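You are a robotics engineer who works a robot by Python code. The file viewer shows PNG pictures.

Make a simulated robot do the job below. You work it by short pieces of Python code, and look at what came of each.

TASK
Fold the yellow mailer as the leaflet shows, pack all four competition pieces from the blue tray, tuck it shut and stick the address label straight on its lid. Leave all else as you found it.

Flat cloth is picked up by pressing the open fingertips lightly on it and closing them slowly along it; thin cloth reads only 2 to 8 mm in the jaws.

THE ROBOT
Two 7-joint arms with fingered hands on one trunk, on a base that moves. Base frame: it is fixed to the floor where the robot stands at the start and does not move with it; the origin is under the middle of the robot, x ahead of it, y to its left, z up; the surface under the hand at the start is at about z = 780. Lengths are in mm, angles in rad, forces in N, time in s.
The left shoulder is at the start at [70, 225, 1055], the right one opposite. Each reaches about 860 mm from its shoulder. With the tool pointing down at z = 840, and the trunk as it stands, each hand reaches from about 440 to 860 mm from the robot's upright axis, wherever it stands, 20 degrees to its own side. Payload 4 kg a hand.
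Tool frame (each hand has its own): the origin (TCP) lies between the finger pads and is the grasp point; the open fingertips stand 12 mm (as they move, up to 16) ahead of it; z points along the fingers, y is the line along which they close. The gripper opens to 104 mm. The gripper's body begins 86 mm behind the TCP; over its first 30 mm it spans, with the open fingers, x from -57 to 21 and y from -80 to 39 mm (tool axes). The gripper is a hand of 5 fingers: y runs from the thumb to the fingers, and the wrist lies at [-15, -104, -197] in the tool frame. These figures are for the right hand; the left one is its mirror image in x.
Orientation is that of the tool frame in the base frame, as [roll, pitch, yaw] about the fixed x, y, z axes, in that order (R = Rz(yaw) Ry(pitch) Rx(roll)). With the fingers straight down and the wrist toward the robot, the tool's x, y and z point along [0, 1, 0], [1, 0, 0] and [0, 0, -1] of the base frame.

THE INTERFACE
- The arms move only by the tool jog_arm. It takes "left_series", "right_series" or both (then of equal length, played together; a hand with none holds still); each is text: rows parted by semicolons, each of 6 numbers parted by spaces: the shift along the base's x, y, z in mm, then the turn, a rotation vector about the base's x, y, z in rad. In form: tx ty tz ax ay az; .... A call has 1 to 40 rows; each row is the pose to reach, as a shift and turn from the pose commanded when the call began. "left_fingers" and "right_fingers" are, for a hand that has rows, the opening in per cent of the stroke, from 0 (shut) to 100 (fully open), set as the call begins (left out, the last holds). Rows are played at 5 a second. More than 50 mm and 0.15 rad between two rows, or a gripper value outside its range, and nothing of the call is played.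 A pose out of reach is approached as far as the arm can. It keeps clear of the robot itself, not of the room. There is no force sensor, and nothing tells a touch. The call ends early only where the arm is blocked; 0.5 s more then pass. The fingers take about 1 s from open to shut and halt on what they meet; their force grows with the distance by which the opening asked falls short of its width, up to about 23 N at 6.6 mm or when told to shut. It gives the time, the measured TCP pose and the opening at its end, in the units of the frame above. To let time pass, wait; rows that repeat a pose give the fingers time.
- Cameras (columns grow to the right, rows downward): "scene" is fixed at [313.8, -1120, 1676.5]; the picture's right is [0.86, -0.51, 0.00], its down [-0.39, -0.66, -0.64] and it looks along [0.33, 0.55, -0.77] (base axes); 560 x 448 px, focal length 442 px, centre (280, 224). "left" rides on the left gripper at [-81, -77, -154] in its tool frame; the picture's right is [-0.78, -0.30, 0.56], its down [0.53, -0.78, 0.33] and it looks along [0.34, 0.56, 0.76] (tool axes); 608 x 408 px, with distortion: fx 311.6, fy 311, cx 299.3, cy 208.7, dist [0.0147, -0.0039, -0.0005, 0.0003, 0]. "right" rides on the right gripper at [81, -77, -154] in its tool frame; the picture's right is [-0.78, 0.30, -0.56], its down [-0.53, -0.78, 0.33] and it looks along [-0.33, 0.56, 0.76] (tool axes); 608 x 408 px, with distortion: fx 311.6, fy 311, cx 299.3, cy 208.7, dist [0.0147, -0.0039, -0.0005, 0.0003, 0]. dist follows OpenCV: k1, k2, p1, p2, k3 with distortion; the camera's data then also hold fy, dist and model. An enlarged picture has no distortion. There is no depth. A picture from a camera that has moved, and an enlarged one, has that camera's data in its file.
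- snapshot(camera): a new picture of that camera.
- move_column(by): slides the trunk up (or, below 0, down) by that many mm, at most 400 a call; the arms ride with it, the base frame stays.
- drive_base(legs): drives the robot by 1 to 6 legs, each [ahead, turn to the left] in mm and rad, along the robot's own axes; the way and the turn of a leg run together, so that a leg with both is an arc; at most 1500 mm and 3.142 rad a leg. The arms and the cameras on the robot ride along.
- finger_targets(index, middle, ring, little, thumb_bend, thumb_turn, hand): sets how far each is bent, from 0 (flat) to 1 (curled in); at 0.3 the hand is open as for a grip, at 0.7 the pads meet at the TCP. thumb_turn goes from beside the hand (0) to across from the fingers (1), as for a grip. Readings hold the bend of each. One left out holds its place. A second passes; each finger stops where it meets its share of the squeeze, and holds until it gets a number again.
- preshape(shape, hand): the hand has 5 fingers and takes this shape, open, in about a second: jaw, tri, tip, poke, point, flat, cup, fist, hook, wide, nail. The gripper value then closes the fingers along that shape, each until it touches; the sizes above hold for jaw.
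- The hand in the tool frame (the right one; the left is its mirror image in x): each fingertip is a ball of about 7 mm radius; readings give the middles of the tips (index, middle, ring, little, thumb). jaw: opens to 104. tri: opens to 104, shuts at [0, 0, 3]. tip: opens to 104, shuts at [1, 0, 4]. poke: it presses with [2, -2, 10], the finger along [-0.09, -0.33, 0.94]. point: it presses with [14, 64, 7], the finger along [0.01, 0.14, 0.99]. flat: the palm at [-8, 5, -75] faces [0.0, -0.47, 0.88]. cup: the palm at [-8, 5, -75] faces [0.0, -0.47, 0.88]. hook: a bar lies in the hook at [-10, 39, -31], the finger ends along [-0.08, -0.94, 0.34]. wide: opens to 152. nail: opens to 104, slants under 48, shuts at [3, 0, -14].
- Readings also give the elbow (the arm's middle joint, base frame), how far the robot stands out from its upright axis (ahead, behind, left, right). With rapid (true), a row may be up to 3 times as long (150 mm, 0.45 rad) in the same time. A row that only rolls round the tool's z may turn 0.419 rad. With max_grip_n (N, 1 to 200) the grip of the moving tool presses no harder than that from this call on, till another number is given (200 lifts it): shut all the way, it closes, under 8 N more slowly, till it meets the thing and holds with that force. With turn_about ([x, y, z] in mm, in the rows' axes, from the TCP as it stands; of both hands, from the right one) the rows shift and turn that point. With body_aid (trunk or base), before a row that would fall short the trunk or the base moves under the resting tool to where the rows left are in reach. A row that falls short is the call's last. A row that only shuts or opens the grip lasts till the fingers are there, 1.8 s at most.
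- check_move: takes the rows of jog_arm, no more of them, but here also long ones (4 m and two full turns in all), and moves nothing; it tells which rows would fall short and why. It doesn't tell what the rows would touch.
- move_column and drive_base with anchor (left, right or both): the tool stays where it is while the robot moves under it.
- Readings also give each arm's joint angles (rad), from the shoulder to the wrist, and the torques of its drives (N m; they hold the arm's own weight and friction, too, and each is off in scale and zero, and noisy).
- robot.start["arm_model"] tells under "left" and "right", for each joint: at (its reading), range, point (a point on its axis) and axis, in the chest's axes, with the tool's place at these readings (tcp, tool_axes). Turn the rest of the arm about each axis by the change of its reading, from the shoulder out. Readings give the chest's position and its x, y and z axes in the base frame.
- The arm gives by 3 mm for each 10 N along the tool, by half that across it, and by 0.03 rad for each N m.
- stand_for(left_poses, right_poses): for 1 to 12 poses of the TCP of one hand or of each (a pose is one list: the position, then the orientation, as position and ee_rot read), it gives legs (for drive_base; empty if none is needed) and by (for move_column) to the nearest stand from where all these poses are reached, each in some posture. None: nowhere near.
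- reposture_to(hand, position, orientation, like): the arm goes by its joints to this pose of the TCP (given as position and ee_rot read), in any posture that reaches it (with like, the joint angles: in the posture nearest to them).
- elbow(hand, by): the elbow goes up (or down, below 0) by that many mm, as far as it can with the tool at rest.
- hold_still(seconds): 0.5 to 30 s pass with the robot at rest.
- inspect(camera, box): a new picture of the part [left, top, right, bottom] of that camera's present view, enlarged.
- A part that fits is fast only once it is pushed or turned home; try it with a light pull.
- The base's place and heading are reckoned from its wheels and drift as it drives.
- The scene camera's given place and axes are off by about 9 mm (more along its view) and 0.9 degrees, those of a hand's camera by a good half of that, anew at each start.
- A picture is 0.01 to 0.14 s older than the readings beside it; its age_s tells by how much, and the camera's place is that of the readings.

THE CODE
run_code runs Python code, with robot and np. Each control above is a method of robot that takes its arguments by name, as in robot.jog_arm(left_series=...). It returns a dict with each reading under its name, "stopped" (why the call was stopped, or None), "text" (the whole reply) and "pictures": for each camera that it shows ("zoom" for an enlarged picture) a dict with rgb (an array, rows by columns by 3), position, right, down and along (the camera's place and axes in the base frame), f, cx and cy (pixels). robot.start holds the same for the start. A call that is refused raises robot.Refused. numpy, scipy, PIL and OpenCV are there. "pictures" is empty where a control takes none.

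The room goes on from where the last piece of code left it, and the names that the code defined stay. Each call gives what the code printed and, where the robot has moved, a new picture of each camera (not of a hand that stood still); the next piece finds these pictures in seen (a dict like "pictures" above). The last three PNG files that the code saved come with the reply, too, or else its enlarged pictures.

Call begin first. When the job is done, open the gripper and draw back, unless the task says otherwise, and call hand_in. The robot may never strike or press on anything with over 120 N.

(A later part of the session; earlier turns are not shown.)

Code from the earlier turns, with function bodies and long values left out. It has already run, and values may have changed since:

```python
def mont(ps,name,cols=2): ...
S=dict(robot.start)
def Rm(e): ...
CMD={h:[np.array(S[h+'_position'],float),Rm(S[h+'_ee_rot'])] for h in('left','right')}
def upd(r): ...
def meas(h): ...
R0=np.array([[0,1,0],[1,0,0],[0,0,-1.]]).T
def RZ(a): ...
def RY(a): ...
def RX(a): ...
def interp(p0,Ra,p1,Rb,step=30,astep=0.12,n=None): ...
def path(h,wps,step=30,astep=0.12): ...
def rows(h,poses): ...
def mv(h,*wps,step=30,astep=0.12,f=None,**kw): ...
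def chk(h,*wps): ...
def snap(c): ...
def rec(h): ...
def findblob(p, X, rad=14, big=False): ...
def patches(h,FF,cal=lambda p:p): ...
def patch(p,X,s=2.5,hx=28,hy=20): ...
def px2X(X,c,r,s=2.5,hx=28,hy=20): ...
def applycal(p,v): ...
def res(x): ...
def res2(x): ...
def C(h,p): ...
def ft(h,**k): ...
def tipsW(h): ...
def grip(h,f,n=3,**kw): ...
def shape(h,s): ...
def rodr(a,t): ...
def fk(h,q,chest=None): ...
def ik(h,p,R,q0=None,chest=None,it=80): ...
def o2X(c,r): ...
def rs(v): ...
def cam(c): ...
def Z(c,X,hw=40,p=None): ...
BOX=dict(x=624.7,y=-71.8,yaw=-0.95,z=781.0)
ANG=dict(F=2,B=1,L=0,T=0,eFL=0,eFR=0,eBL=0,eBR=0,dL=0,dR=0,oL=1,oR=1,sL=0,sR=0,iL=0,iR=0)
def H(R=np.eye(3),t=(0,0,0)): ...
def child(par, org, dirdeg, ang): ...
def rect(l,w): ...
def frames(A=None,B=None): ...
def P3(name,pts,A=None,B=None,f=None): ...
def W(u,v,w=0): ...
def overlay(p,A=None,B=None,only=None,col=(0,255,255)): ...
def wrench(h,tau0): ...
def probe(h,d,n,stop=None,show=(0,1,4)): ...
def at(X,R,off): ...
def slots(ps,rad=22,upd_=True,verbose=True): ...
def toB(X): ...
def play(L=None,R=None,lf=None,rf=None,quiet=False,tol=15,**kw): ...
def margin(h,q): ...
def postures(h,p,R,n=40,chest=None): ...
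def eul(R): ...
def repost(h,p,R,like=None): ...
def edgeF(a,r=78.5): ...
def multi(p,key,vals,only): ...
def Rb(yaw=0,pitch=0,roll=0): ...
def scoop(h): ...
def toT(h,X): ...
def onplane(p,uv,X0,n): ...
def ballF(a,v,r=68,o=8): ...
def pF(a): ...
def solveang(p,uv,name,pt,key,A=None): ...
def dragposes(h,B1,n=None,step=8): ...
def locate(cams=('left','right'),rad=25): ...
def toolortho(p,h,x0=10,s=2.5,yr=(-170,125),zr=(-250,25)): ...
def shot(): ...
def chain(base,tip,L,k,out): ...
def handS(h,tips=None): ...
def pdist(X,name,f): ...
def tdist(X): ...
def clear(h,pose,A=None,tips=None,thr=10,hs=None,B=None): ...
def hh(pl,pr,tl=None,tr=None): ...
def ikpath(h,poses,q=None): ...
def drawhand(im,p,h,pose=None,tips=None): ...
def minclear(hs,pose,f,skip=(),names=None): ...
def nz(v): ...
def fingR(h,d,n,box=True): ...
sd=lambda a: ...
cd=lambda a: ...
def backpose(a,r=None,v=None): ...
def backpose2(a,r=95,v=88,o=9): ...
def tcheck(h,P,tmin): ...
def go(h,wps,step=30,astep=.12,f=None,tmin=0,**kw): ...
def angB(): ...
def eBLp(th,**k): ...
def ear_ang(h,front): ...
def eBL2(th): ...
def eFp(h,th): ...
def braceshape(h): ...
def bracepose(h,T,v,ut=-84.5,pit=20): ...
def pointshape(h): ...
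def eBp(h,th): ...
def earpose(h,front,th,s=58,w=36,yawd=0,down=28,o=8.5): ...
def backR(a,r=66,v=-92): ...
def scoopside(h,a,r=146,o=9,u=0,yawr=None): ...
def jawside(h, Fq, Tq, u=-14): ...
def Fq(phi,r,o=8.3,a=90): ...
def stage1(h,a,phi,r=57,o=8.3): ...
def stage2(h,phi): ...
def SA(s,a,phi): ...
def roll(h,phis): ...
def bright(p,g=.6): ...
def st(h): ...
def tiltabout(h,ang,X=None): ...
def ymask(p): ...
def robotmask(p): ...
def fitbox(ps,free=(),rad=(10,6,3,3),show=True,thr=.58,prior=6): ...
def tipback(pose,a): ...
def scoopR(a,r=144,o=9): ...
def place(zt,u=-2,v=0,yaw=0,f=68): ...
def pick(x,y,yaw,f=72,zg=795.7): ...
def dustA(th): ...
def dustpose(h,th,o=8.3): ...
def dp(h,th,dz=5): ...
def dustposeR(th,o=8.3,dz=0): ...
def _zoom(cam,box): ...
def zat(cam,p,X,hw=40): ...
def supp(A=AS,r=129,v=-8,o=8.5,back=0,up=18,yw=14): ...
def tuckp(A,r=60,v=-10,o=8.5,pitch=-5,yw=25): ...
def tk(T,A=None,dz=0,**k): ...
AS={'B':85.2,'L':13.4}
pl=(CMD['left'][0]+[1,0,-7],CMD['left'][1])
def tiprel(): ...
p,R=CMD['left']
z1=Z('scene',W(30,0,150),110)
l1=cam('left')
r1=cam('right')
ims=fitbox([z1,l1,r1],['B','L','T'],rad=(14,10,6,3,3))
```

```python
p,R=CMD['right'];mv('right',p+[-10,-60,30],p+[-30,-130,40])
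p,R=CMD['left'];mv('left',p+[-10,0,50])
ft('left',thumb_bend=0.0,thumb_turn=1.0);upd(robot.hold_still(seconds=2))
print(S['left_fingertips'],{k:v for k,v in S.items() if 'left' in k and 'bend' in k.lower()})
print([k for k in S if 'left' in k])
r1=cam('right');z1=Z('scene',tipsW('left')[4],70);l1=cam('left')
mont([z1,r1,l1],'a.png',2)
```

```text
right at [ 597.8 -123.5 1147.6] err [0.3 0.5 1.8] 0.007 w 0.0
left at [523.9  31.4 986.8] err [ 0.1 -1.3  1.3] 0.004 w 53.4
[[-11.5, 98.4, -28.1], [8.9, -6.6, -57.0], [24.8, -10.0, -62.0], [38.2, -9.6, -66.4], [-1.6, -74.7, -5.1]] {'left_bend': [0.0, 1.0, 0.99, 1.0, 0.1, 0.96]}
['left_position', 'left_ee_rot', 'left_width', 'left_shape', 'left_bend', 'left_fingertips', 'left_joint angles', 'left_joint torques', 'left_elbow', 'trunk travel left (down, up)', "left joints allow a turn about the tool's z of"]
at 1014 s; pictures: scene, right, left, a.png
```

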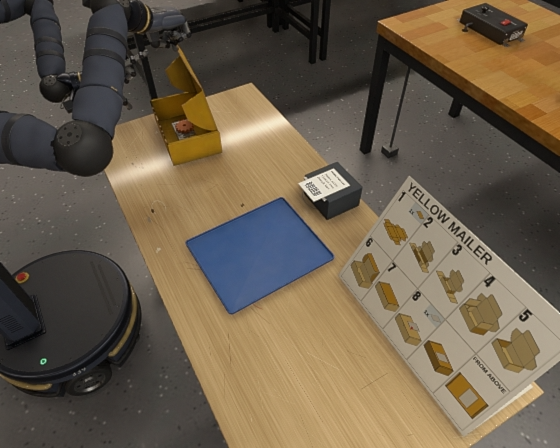

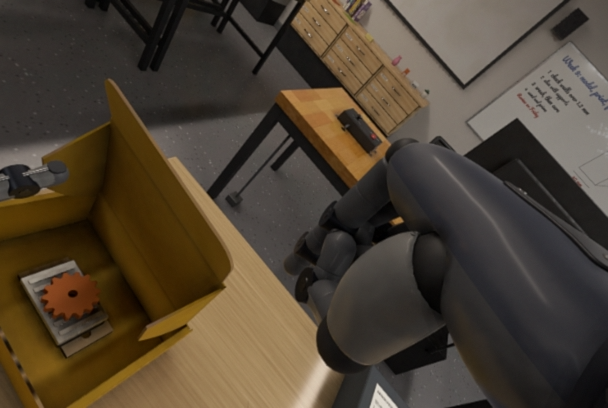

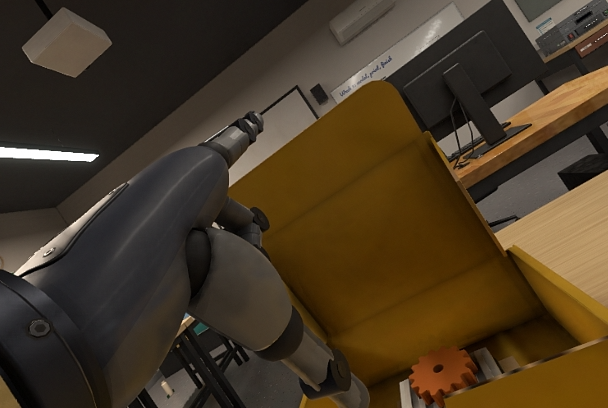

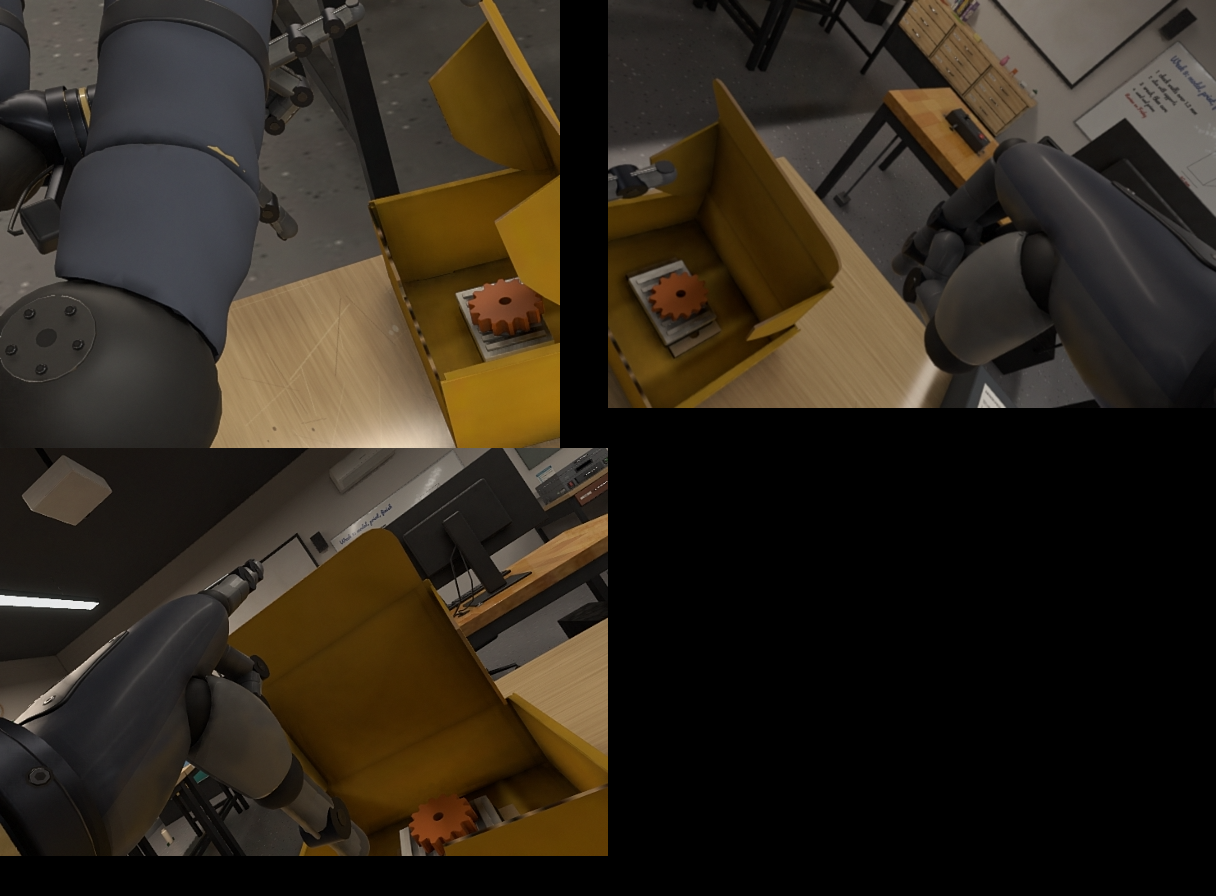

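```python
ft('left',thumb_bend=0.0);upd(robot.hold_still(seconds=2));SPN=np.array(S['left_fingertips']);print(SPN,S['left_bend'])
def span(a=8,r=110,v=0,pitch=-44,yw=-4,du=0,dw=0):
    X=P3('L',[(r,v,8.5)],{'B':90,'L':a})[0]+RZ(BOX['yaw'])@[du,0,dw]
    return at(X,Rb(yw,pitch),SPN[0])
for a,r,pt in[(8,110,-44),(8,110,-48),(10,110,-48),(10,115,-50),(12,115,-52),(6,110,-44)]:
    P=span(a,r,pitch=pt);print(a,r,pt,toB(P[0]+P[1]@SPN[4]).round(0),clear('left',P,{'B':90,'L':a,'T':100},thr=14))
```

```text
[[-11.5  98.4 -28.1]
 [  8.9  -6.6 -57. ]
 [ 24.8 -10.  -62. ]
 [ 38.2  -9.6 -66.4]
 [ -2.1 -77.5  -6.9]] [0.0, 1.0, 0.99, 1.0, 0.04, 0.95]
8 110 -44 [-59.  17.  47.] thumb2/F:-1.2 index3/L:0.5 thumb3/F:2.1 index1/T:12.8 index2/T:13 index2/L:13.6
8 110 -48 [-49.  16.  40.] index3/L:0.5 thumb2/F:3.5 thumb1/F:10.2 thumb3/F:10.6 index2/L:13.9
10 110 -48 [-53.  16.  39.] thumb2/F:-0.4 index3/L:0.5 thumb3/F:6.9 thumb1/F:8.3 index2/L:13.8
10 115 -50 [-48.  16.  40.] index3/L:0.5 thumb2/F:2.6 thumb1/F:9.6 thumb3/F:10.4 index1/T:10.7 index2/T:10.7 index2/L:13.9
12 115 -52 [-47.  16.  36.] index3/L:0.5 thumb2/F:0.7 thumb1/F:4.5 index1/T:10.7 index2/T:10.7 thumb3/F:11.1 index2/L:13.9
6 110 -44 [-55.  17.  48.] index3/L:0.5 thumb2/F:2.6 thumb3/F:5.8 index2/L:13.8
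at 1017 s; pictures: scene, left
```

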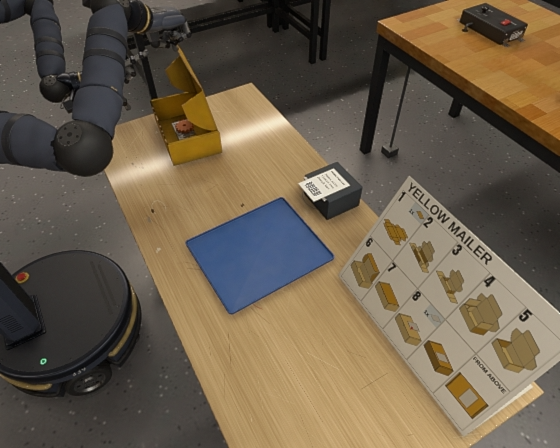

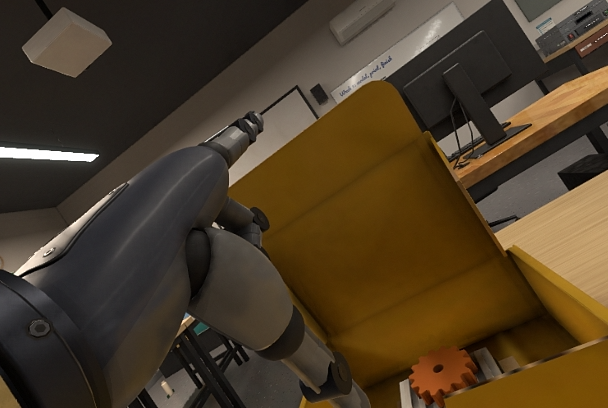

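```python
def thp(u,v,w,pitch,wy=-6): return at(W(u,v,w),RZ(wy)@RY(pitch)@R0,SPN[4])
wl=[thp(-90,24,115,-60),thp(-54,24,100,-62),thp(-53,24,75,-58),thp(-53,24,55,-53)]
PL=path('left',wl,step=15);print([clear('left',q,thr=8) for q in PL])
go('left',wl,step=15)
l0=cam('left')
p,R=CMD['left'];mv('left',p+[-46,0,0],step=4)
BOX['x']-=40;BOX['yaw']+=5
z1=Z('scene',W(30,0,150),110);l1=cam('left');r1=cam('right')
ims=fitbox([z1,l1,r1],['B','L','T'],rad=(14,10,6,3,3))
mont(ims+[l0['rgb']],'a.png',2);print(toB(tipsW('left')[4]).round(1),toB(tipsW('left')[0]).round(1))
```

```text
['', '', '', '', '', '', '', '', '', '', 'thumb2/F:4.6 thumb3/F:5.1', 'thumb2/F:1.7 thumb3/F:4.4 index3/L:7.6']
left at [626.2  37.2 893. ] err [ 2.4 -1.4 -0.7] 0.006 w 163.7
left at [579.6  36.3 894.9] err [ 1.8 -2.3  1.2] 0.006 w 161.2
{'x': 590.2, 'y': 16.1, 'yaw': -2.1, 'B': 90.1, 'L': 9.7, 'T': 12.8} n [324, 61, 192] mad 1.0
[-61.   24.9  57.4] [ 24.1   5.9 209.6]
at 1022 s; pictures: scene, left, a.png
```

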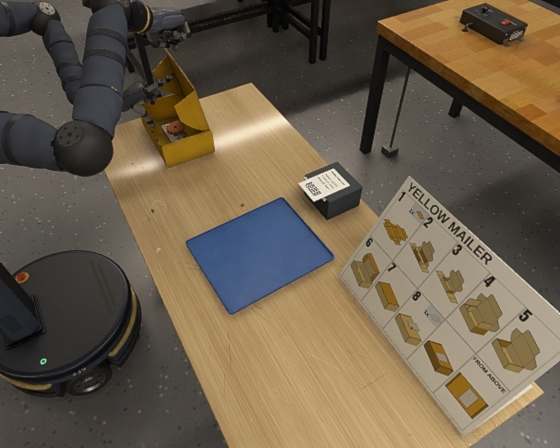

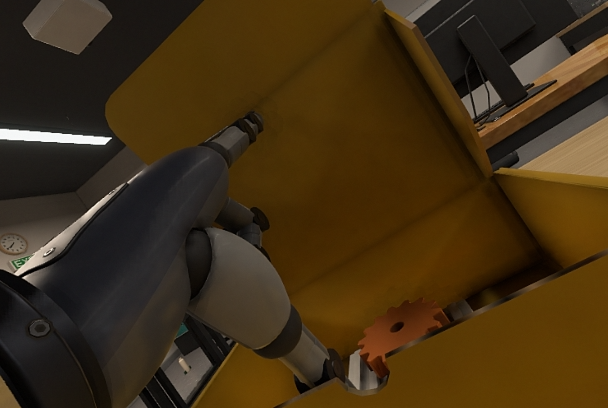

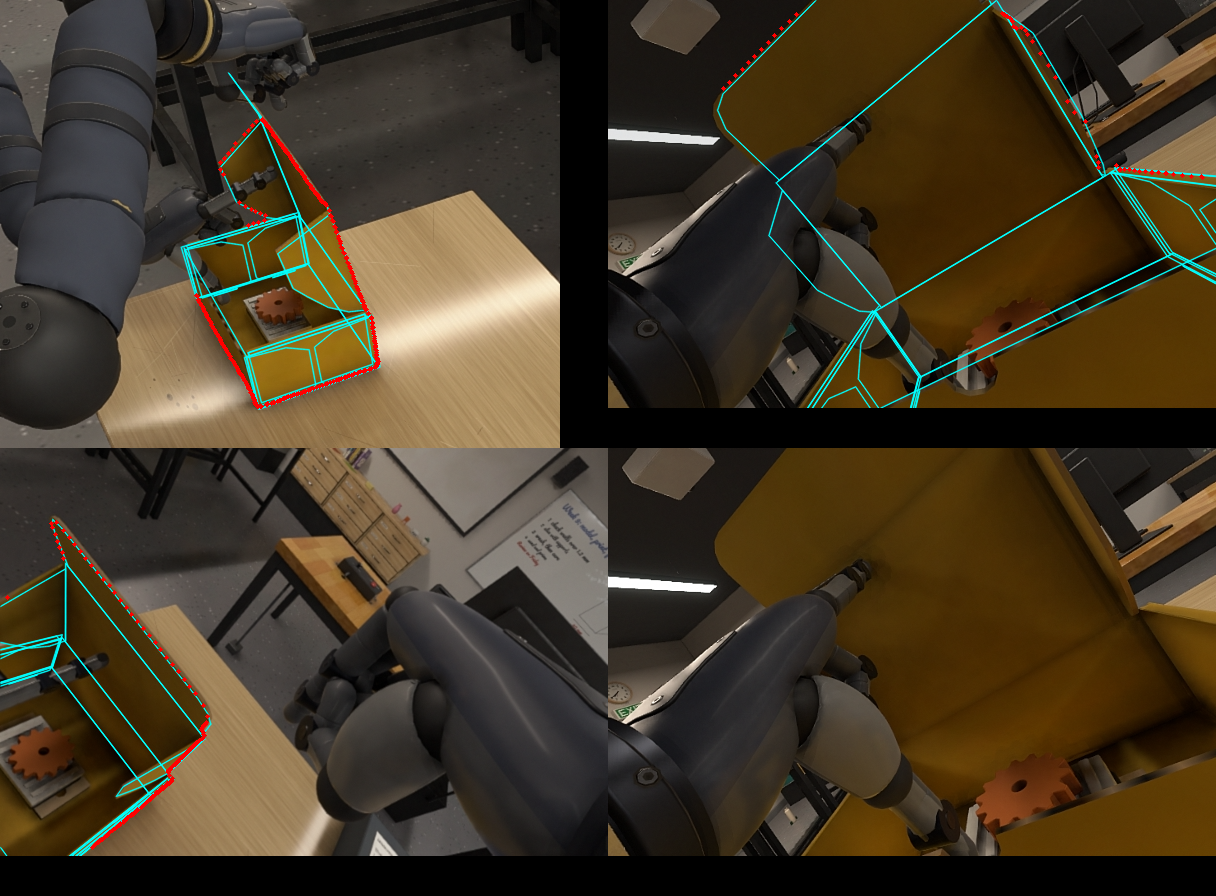

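```python
p,R=CMD['left'];mv('left',p+[-15,0,0],step=4)
BOX['x']-=15;BOX['yaw']+=2
th=CMD['left'][0]+CMD['left'][1]@SPN[4]
P=at(th+[-1,0,-6],RZ(-4)@RY(-44)@R0,SPN[4])
mv('left',P,step=5,astep=.03)
z1=Z('scene',W(30,0,150),110);l1=cam('left');r1=cam('right')
ims=fitbox([z1,l1,r1],['B','L','T'],rad=(10,6,3,3))
mont(ims,'a.png',2);print(toB(tipsW('left')[4]).round(1));tiprel()
AS={'B':ANG['B'],'L':ANG['L']}
for T in(60,80,100,108): print(T,clear('left',meas('left'),{**AS,'T':T},thr=14),'|',hh(meas('left'),tk(T,v=0)))
```

```text
left at [565.3  37.7 894.6] err [ 2.5 -0.9  0.9] 0.006 w 163.5
left at [571.5  38.4 880.4] err [ 1.2 -1.4  1.5] 0.007 w 163.8
{'x': 572.7, 'y': 18.7, 'yaw': 1.4, 'B': 90.6, 'L': 8.5, 'T': 12.2} n [287, 57, 192] mad 1.2
[-60.6  24.6  49.6]
L [114.1   3.8   8.7]
T [ 140.7 -139.9  -24. ]
60 thumb2/F:-2.8 thumb3/F:-0.1 index3/L:0.7 index2/L:13.7 | index1/index3:49
80 thumb2/F:-2.8 thumb3/F:-0.1 index3/L:0.7 index2/L:13.7 | index1/index3:32
100 thumb2/F:-2.8 thumb3/F:-0.1 index3/L:0.7 index1/T:8.1 index2/T:8.5 index2/L:13.7 middle1/T:13.7 | index1/index3:12
108 thumb2/F:-2.8 index1/T:-2 thumb3/F:-0.1 index3/L:0.7 index2/T:1.2 middle1/T:9.7 index3/T:12.8 ring1/T:13.1 index2/L:13.7 | index1/index3:5
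at 1025 s; pictures: scene, left, a.png
```

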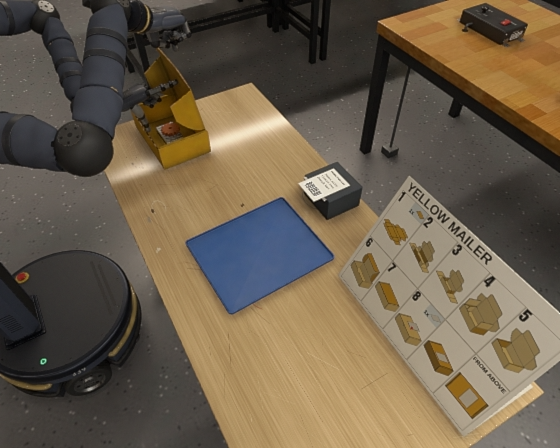

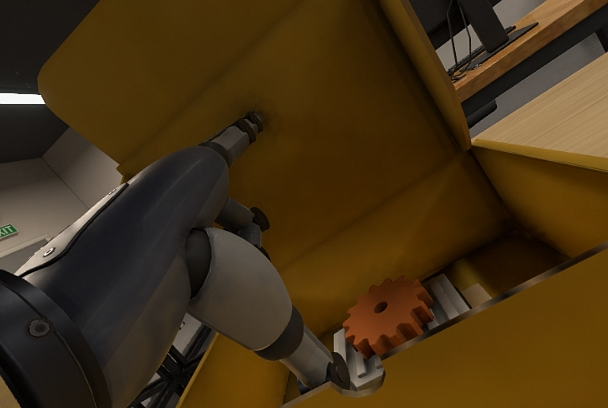

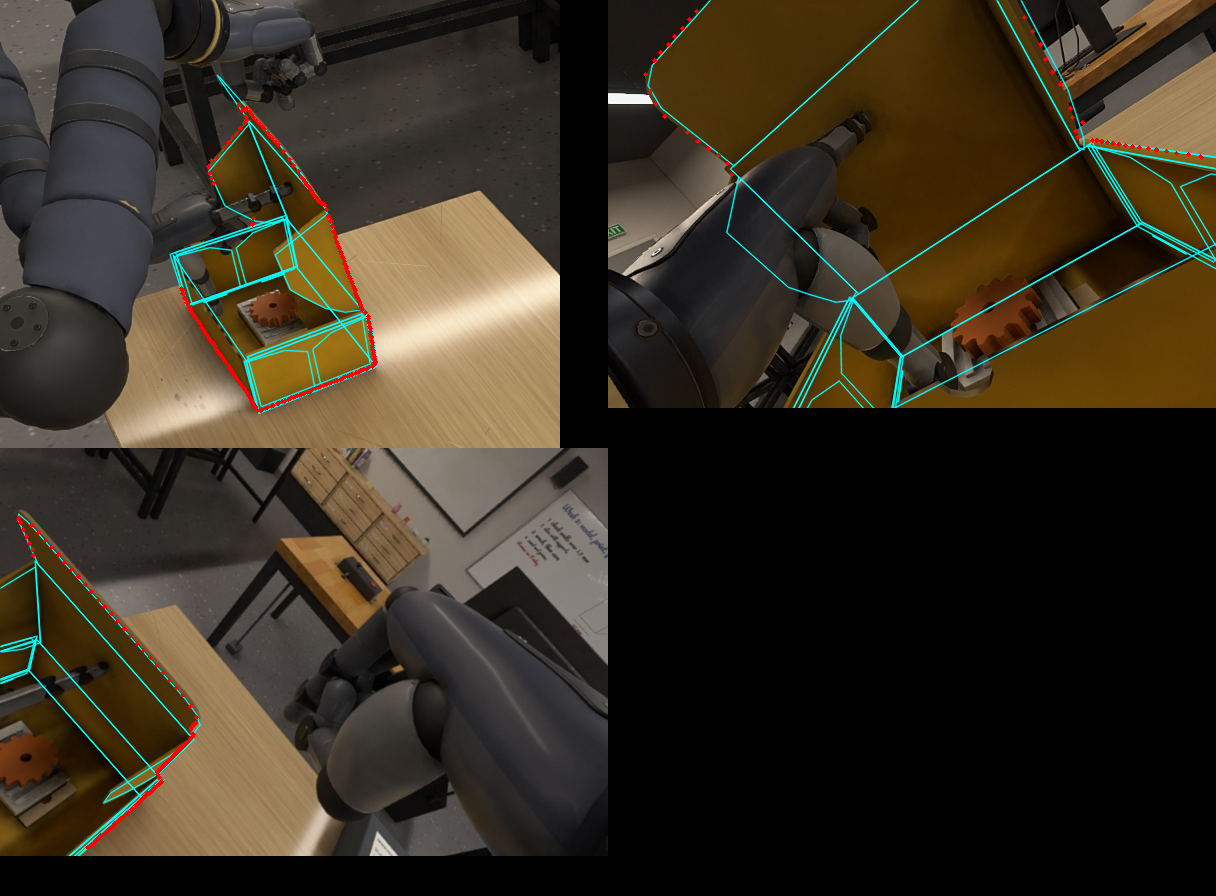

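```python
A0={'B':ANG['B'],'L':ANG['L']}
P0=tk(12,A0,o=18,r=58,v=-5)
wr=[(P0[0]+[10,0,50],P0[1]),P0]
print([clear('right',q,thr=10) for q in path('right',wr)])
go('right',wr[:1]);mv('right',P0,step=12)
AS={'B':90.5,'L':12}
mv('right',*[tk(t,o=7,r=56,v=-5) for t in(12,20,28,36,44,52,58)],step=6)
ANG.update(L=12,T=52)
z1=Z('scene',W(30,0,150),110);l1=cam('left');r1=cam('right')
ims=fitbox([z1,l1,r1],['B','L','T'],rad=(12,8,6,3,3))
mont(ims,'a.png',2);print(toB(tipsW('left')[4]).round(1));tiprel();print(S['left_fingertips'])
```

```text
['', '', '', '', '', '', '']
right at [ 632.7   10.  1121.5] err [ 0.9 -1.4  2.8] 0.007 w 0.0
right at [ 622.6   11.1 1069.8] err [ 0.8 -0.3  1.1] 0.005 w 0.0
right at [ 568.    10.7 1035. ] err [1.9 0.9 3.4] 0.010 w 0.0
{'x': 581.8, 'y': 21.0, 'yaw': 0.4, 'B': 90.3, 'L': 13.8, 'T': 52.6} n [258, 61, 65] mad 0.6
[-66.5  23.2  49.2]
L [116.5   1.5  10.3]
T [60.7 -7.6 -5.6]
[[-11.6, 98.7, -29.5], [8.9, -6.6, -57.0], [24.8, -10.0, -62.0], [38.2, -9.6, -66.4], [1.5, -73.3, -5.5]]
at 1032 s; pictures: scene, right, left, a.png
```

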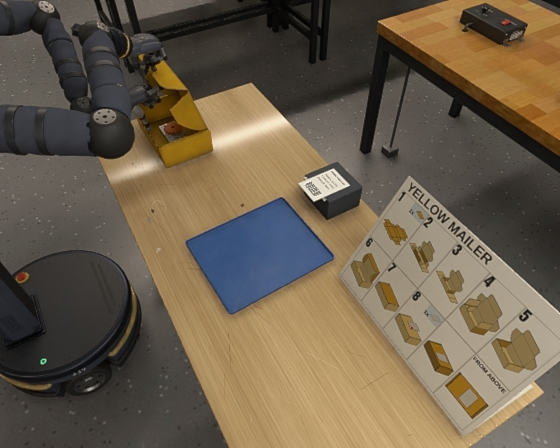

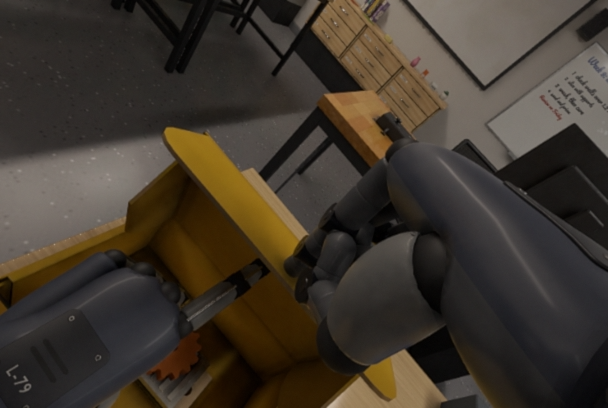

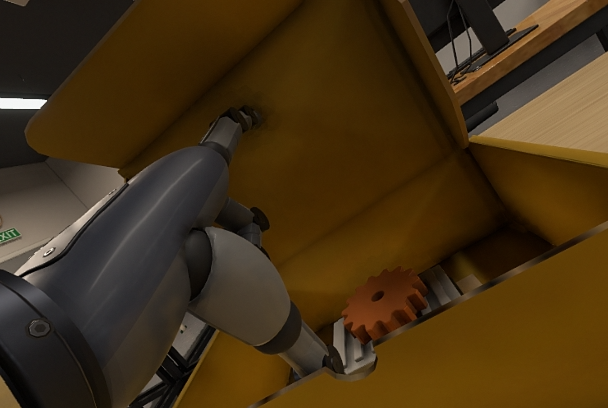

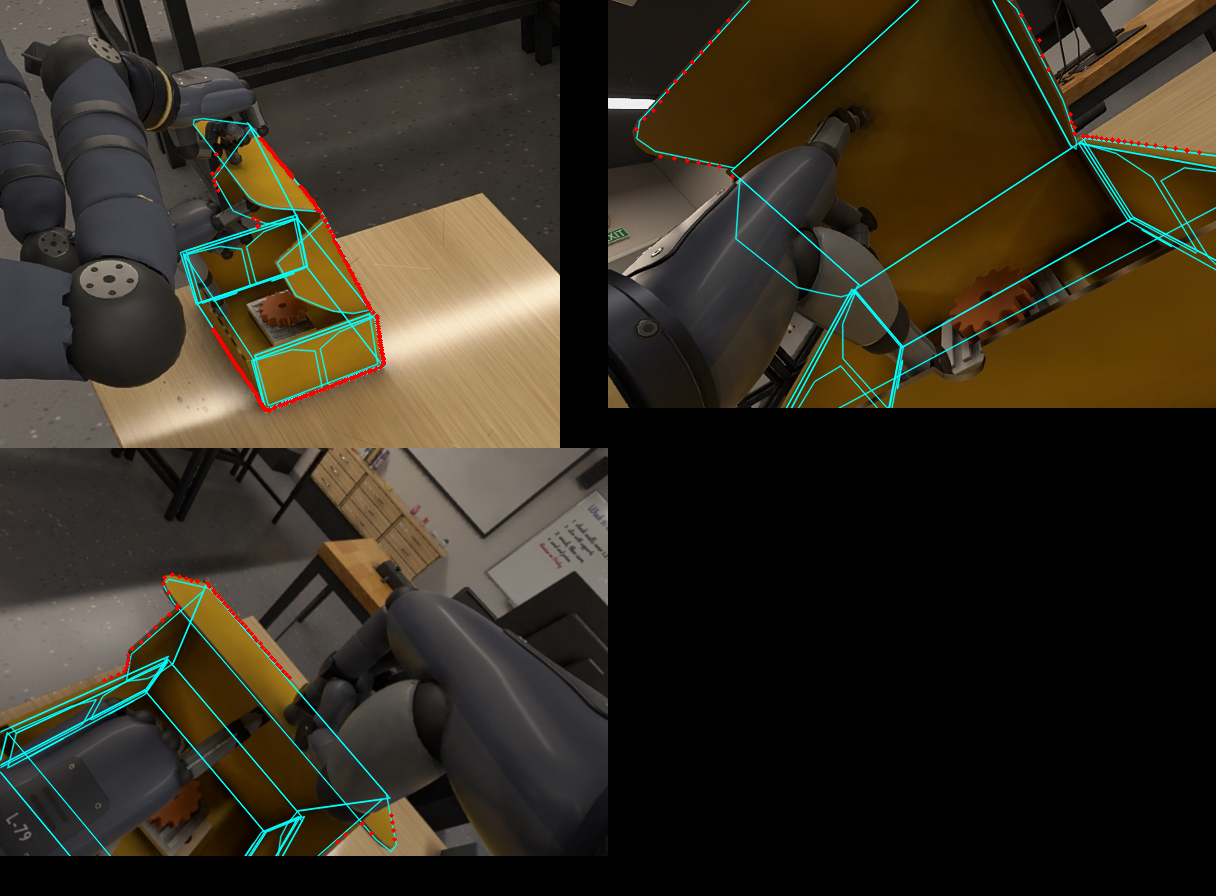

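```python
AS={'B':90.3,'L':14}
for T in(85,95,100): print(T,clear('left',meas('left'),{**AS,'T':T},thr=14))
mv('right',*[tk(t,o=5,r=58,v=-7) for t in(60,68,76,85)],step=6)
ANG.update(T=85)
z1=Z('scene',W(30,0,150),110);l1=cam('left');r1=cam('right')
ims=fitbox([z1,l1,r1],['B','L','T'],rad=(12,8,6,3,3))
mont(ims,'a.png',2);print(toB(tipsW('left')[4]).round(1));tiprel();print(S['left_fingertips'])
```

```text
85 thumb2/F:-10.1 thumb3/F:-7.1 index3/L:2
95 thumb2/F:-10.1 thumb3/F:-7.1 index3/L:2 index1/T:6.7 index2/T:6.7 middle1/T:12.4
100 thumb2/F:-10.1 thumb3/F:-7.1 index1/T:1 index3/L:2 index2/T:2.3 middle1/T:9 index3/T:12.7 ring1/T:13
right at [ 562.2    9.4 1004.4] err [-0.7 -0.6  3.8] 0.005 w 0.0
{'x': 581.9, 'y': 21.3, 'yaw': 0.5, 'B': 90.1, 'L': 13.6, 'T': 84.8} n [246, 64, 52] mad 0.5
[-68.8  23.5  48.2]
L [115.8   1.3  11.3]
T [60.7 -9.1 -8.8]
[[-11.6, 98.7, -29.5], [8.9, -6.6, -57.0], [24.8, -10.0, -62.0], [38.2, -9.6, -66.4], [2.1, -75.3, -5.9]]
at 1033 s; pictures: scene, right, a.png
```

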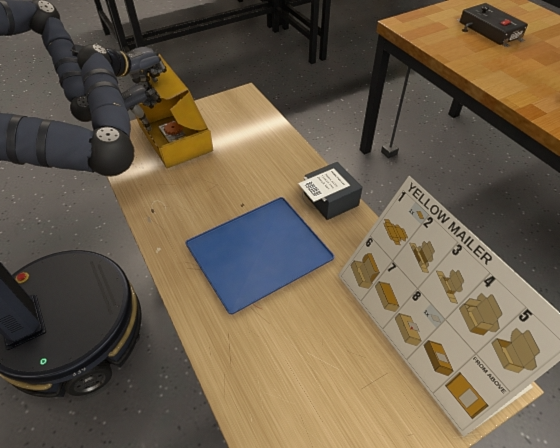

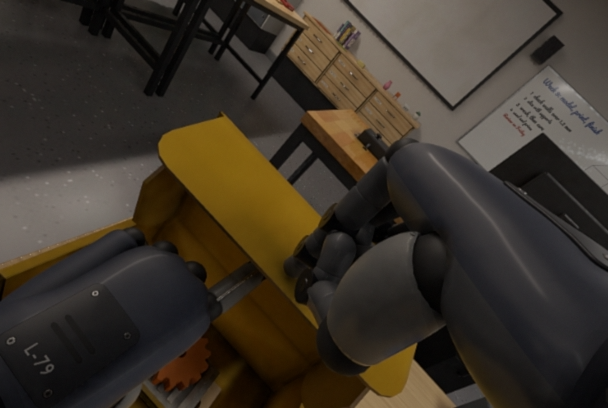

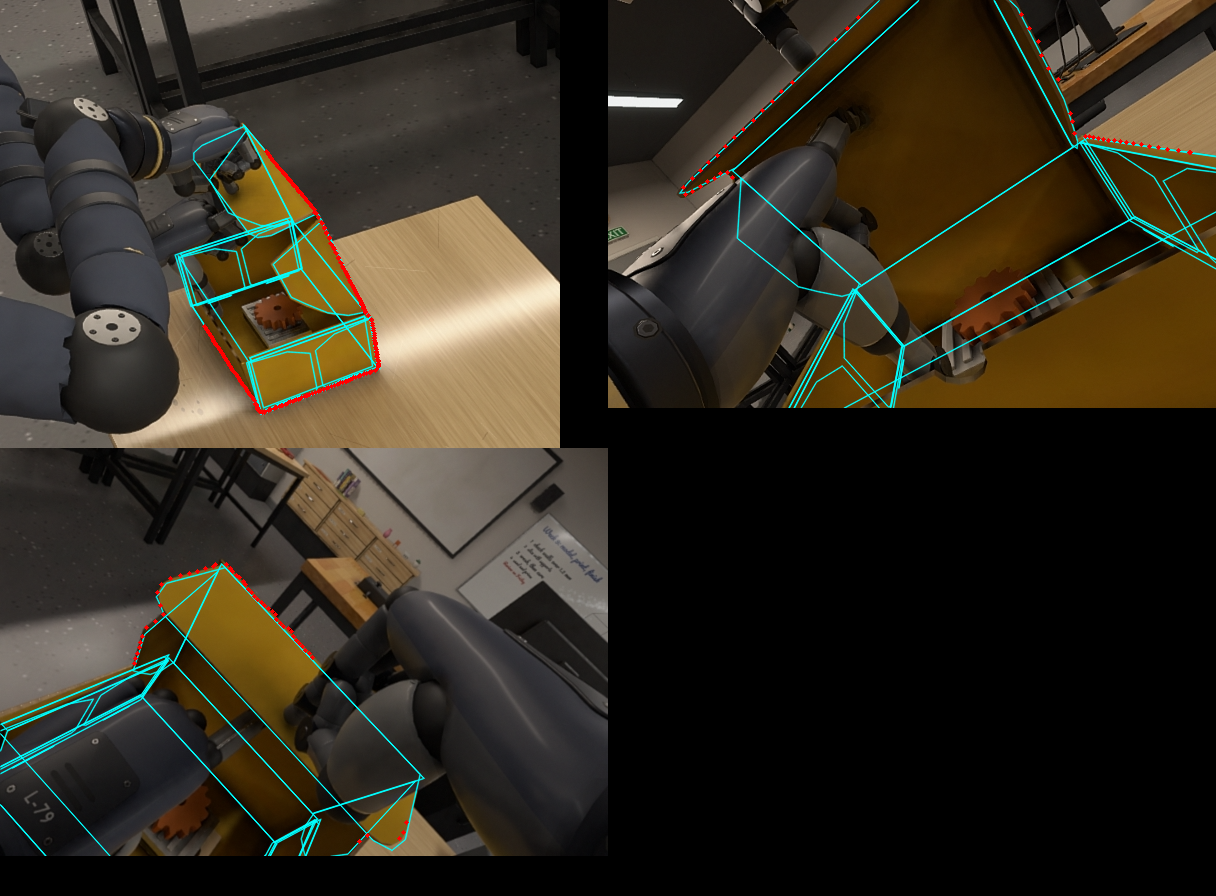

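```python
p,R=CMD['left'];mv('left',p+[0,0,-5],step=3)
AS={'B':90.1,'L':13.6}
mv('right',*[tk(t,o=5,r=58,v=-7) for t in(90,95,100)],step=4)
ANG.update(T=100,F=84)
z1=Z('scene',W(30,0,150),110);l1=cam('left');r1=cam('right')
ims=fitbox([z1,l1,r1],['B','L','T','F'],rad=(8,6,3,3))
mont(ims,'a.png',2);print(toB(tipsW('left')[4]).round(1));tiprel();print(S['left_fingertips'])
```

```text
left at [572.1  38.8 875.4] err [ 1.8 -1.   1.5] 0.004 w 154.1
right at [565.3  11.  989.5] err [-2.4  0.7  2.8] 0.008 w 0.0
{'x': 582.0, 'y': 21.4, 'yaw': 0.6, 'B': 91.0, 'L': 10.3, 'T': 101.1, 'F': 76.5} n [297, 86, 46] mad 0.4
[-66.   22.7  46.5]
L [105.8   1.9  13.3]
T [59.9 -6.  -7.7]
[[-11.7, 95.4, -24.8], [8.9, -6.6, -57.0], [24.8, -10.0, -62.0], [38.2, -9.6, -66.4], [1.0, -73.7, -4.8]]
at 1036 s; pictures: scene, right, left, a.png
```

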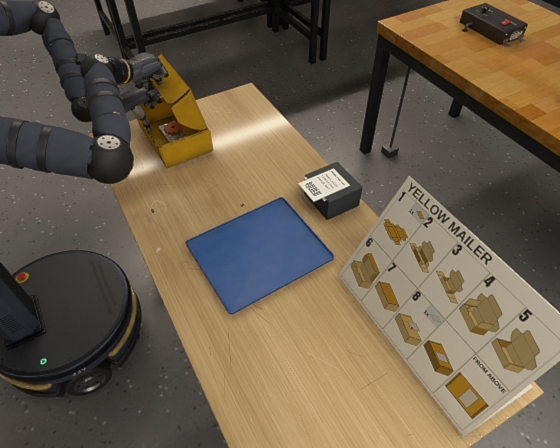

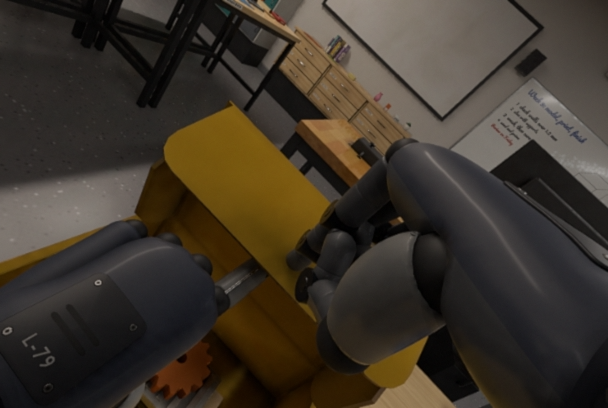

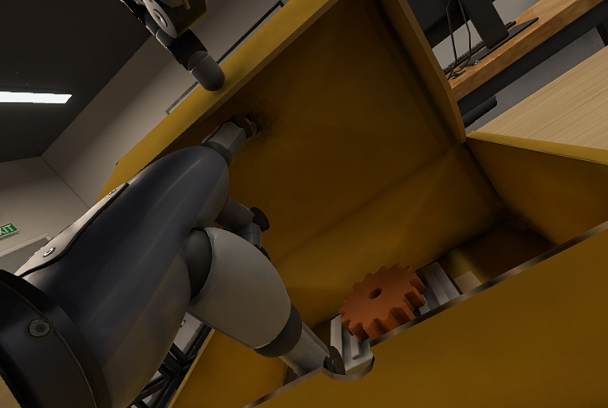

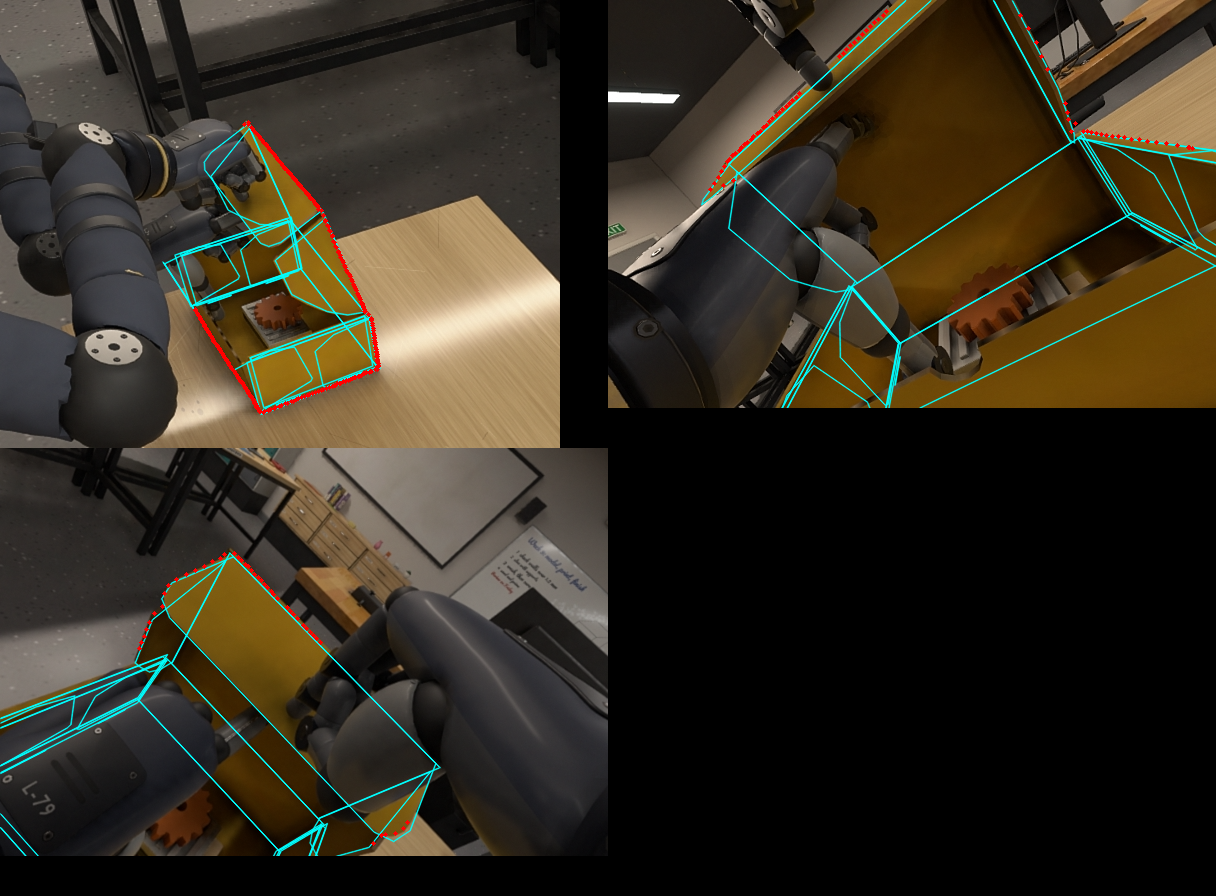

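```python
AS={'B':90.5,'L':10}
mv('right',*[tk(t,o=8,r=58,v=-7) for t in(92,84,76,68,60,50,40)],step=8)
p,R=CMD['right'];mv('right',p+[0,-40,40],p+[-20,-130,70])
ft('left',index=0.7);upd(robot.hold_still(seconds=1))
ANG.update(T=68,F=84,L=9)
z1=Z('scene',W(30,0,150),110);l1=cam('left');r1=cam('right')
ims=fitbox([z1,l1,r1],['B','L','T'],rad=(14,10,6,3,3))
mont(ims,'a.png',2)
p,R=CMD['left'];wl=[p+[5,0,15],p+[5,0,48],p+[-40,10,70],p+[-70,60,90]]
print([clear('left',q,thr=12) for q in path('left',wl,step=15)])
```

```text
right at [ 590.9   11.1 1051.9] err [-0.4  0.2  1.4] 0.008 w 0.0
right at [ 572.5 -118.3 1120.4] err [ 1.2  0.8 -0.1] 0.008 w 0.0
{'x': 577.7, 'y': 19.8, 'yaw': 1.1, 'B': 90.6, 'L': 7.4, 'T': 69.2} n [256, 64, 258] mad 1.4
['thumb2/F:2.4 thumb3/F:3.8', 'thumb2/F:6.6 thumb3/F:7.1', 'thumb3/F:10 thumb2/F:11.4', '', '', '', '', '', '', '', '', '', '', '']
at 1045 s; pictures: scene, right, left, a.png
```

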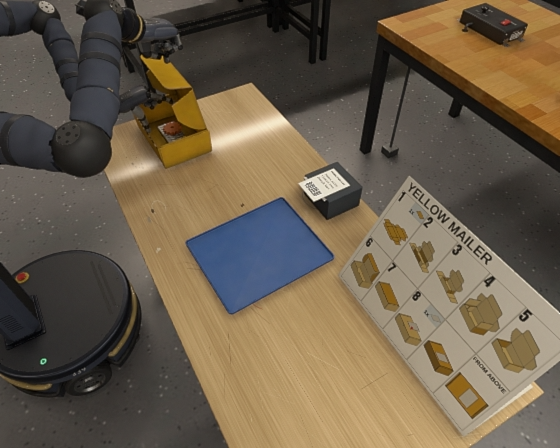

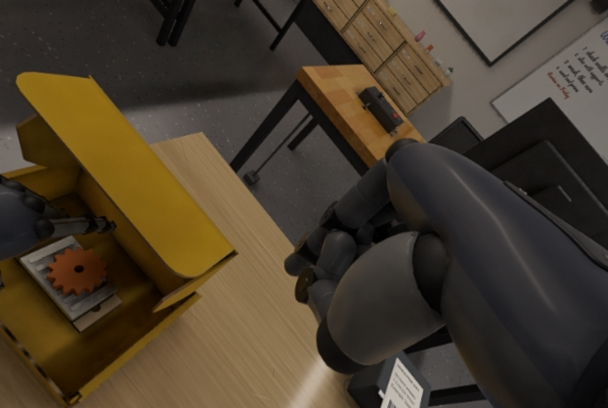

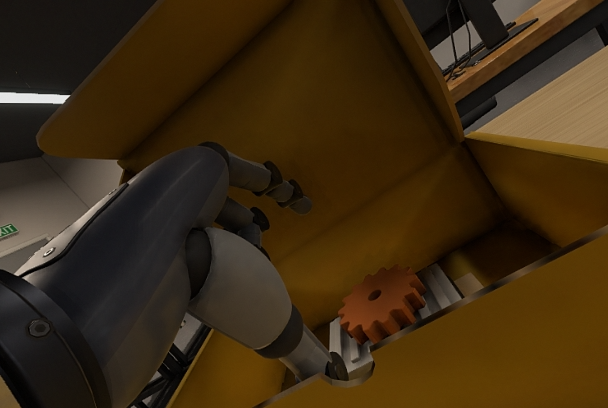

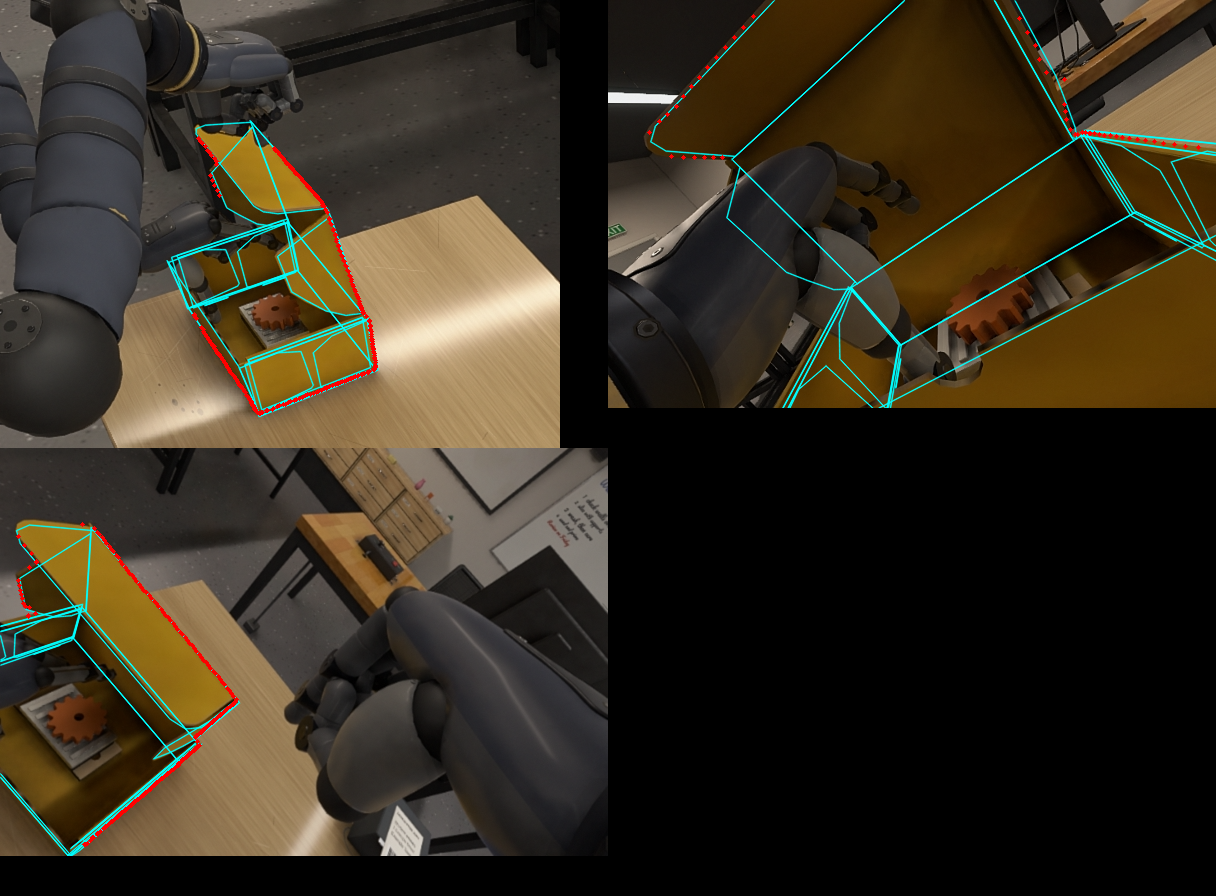

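```python
mv('left',*wl,step=15)
shape('left','jaw');grip('left',60,n=5)
upd(robot.move_column(by=0.1)) if False else None
go('left',[(np.array([500,250,960.]),RZ(-55)@RY(-25)@R0)])
p,R=CMD['right'];go('right',[(np.array([520,-230,1050.]),RZ(40)@RY(-25)@R0),(np.array([500,-210,960.]),RZ(55)@RY(-25)@R0)])
z1=Z('scene',W(0,0,120),110);l1=cam('left');r1=cam('right')
ims=fitbox([z1,l1,r1],['B','L','T','F','dL','dR'],rad=(8,6,3,3))
mont(ims+[z1['rgb']],'a.png',2)
```

```text
left at [500.1  98.6 966.6] err [-0.2 -1.2  2.7] 0.003 w 71.2
left at [500.4 249.2 961. ] err [ 0.4 -0.8  1. ] 0.011 w 62.5
right at [ 500.3 -210.3  961.4] err [ 0.3 -0.3  1.4] 0.010 w 0.0
{'x': 576.0, 'y': 23.1, 'yaw': 0.6, 'B': 88.5, 'L': 9.7, 'T': 68.5, 'F': 87.0, 'dL': 96.3, 'dR': 95.0} n [280, 304, 364] mad 1.2
at 1055 s; pictures: scene, right, left, a.png
```

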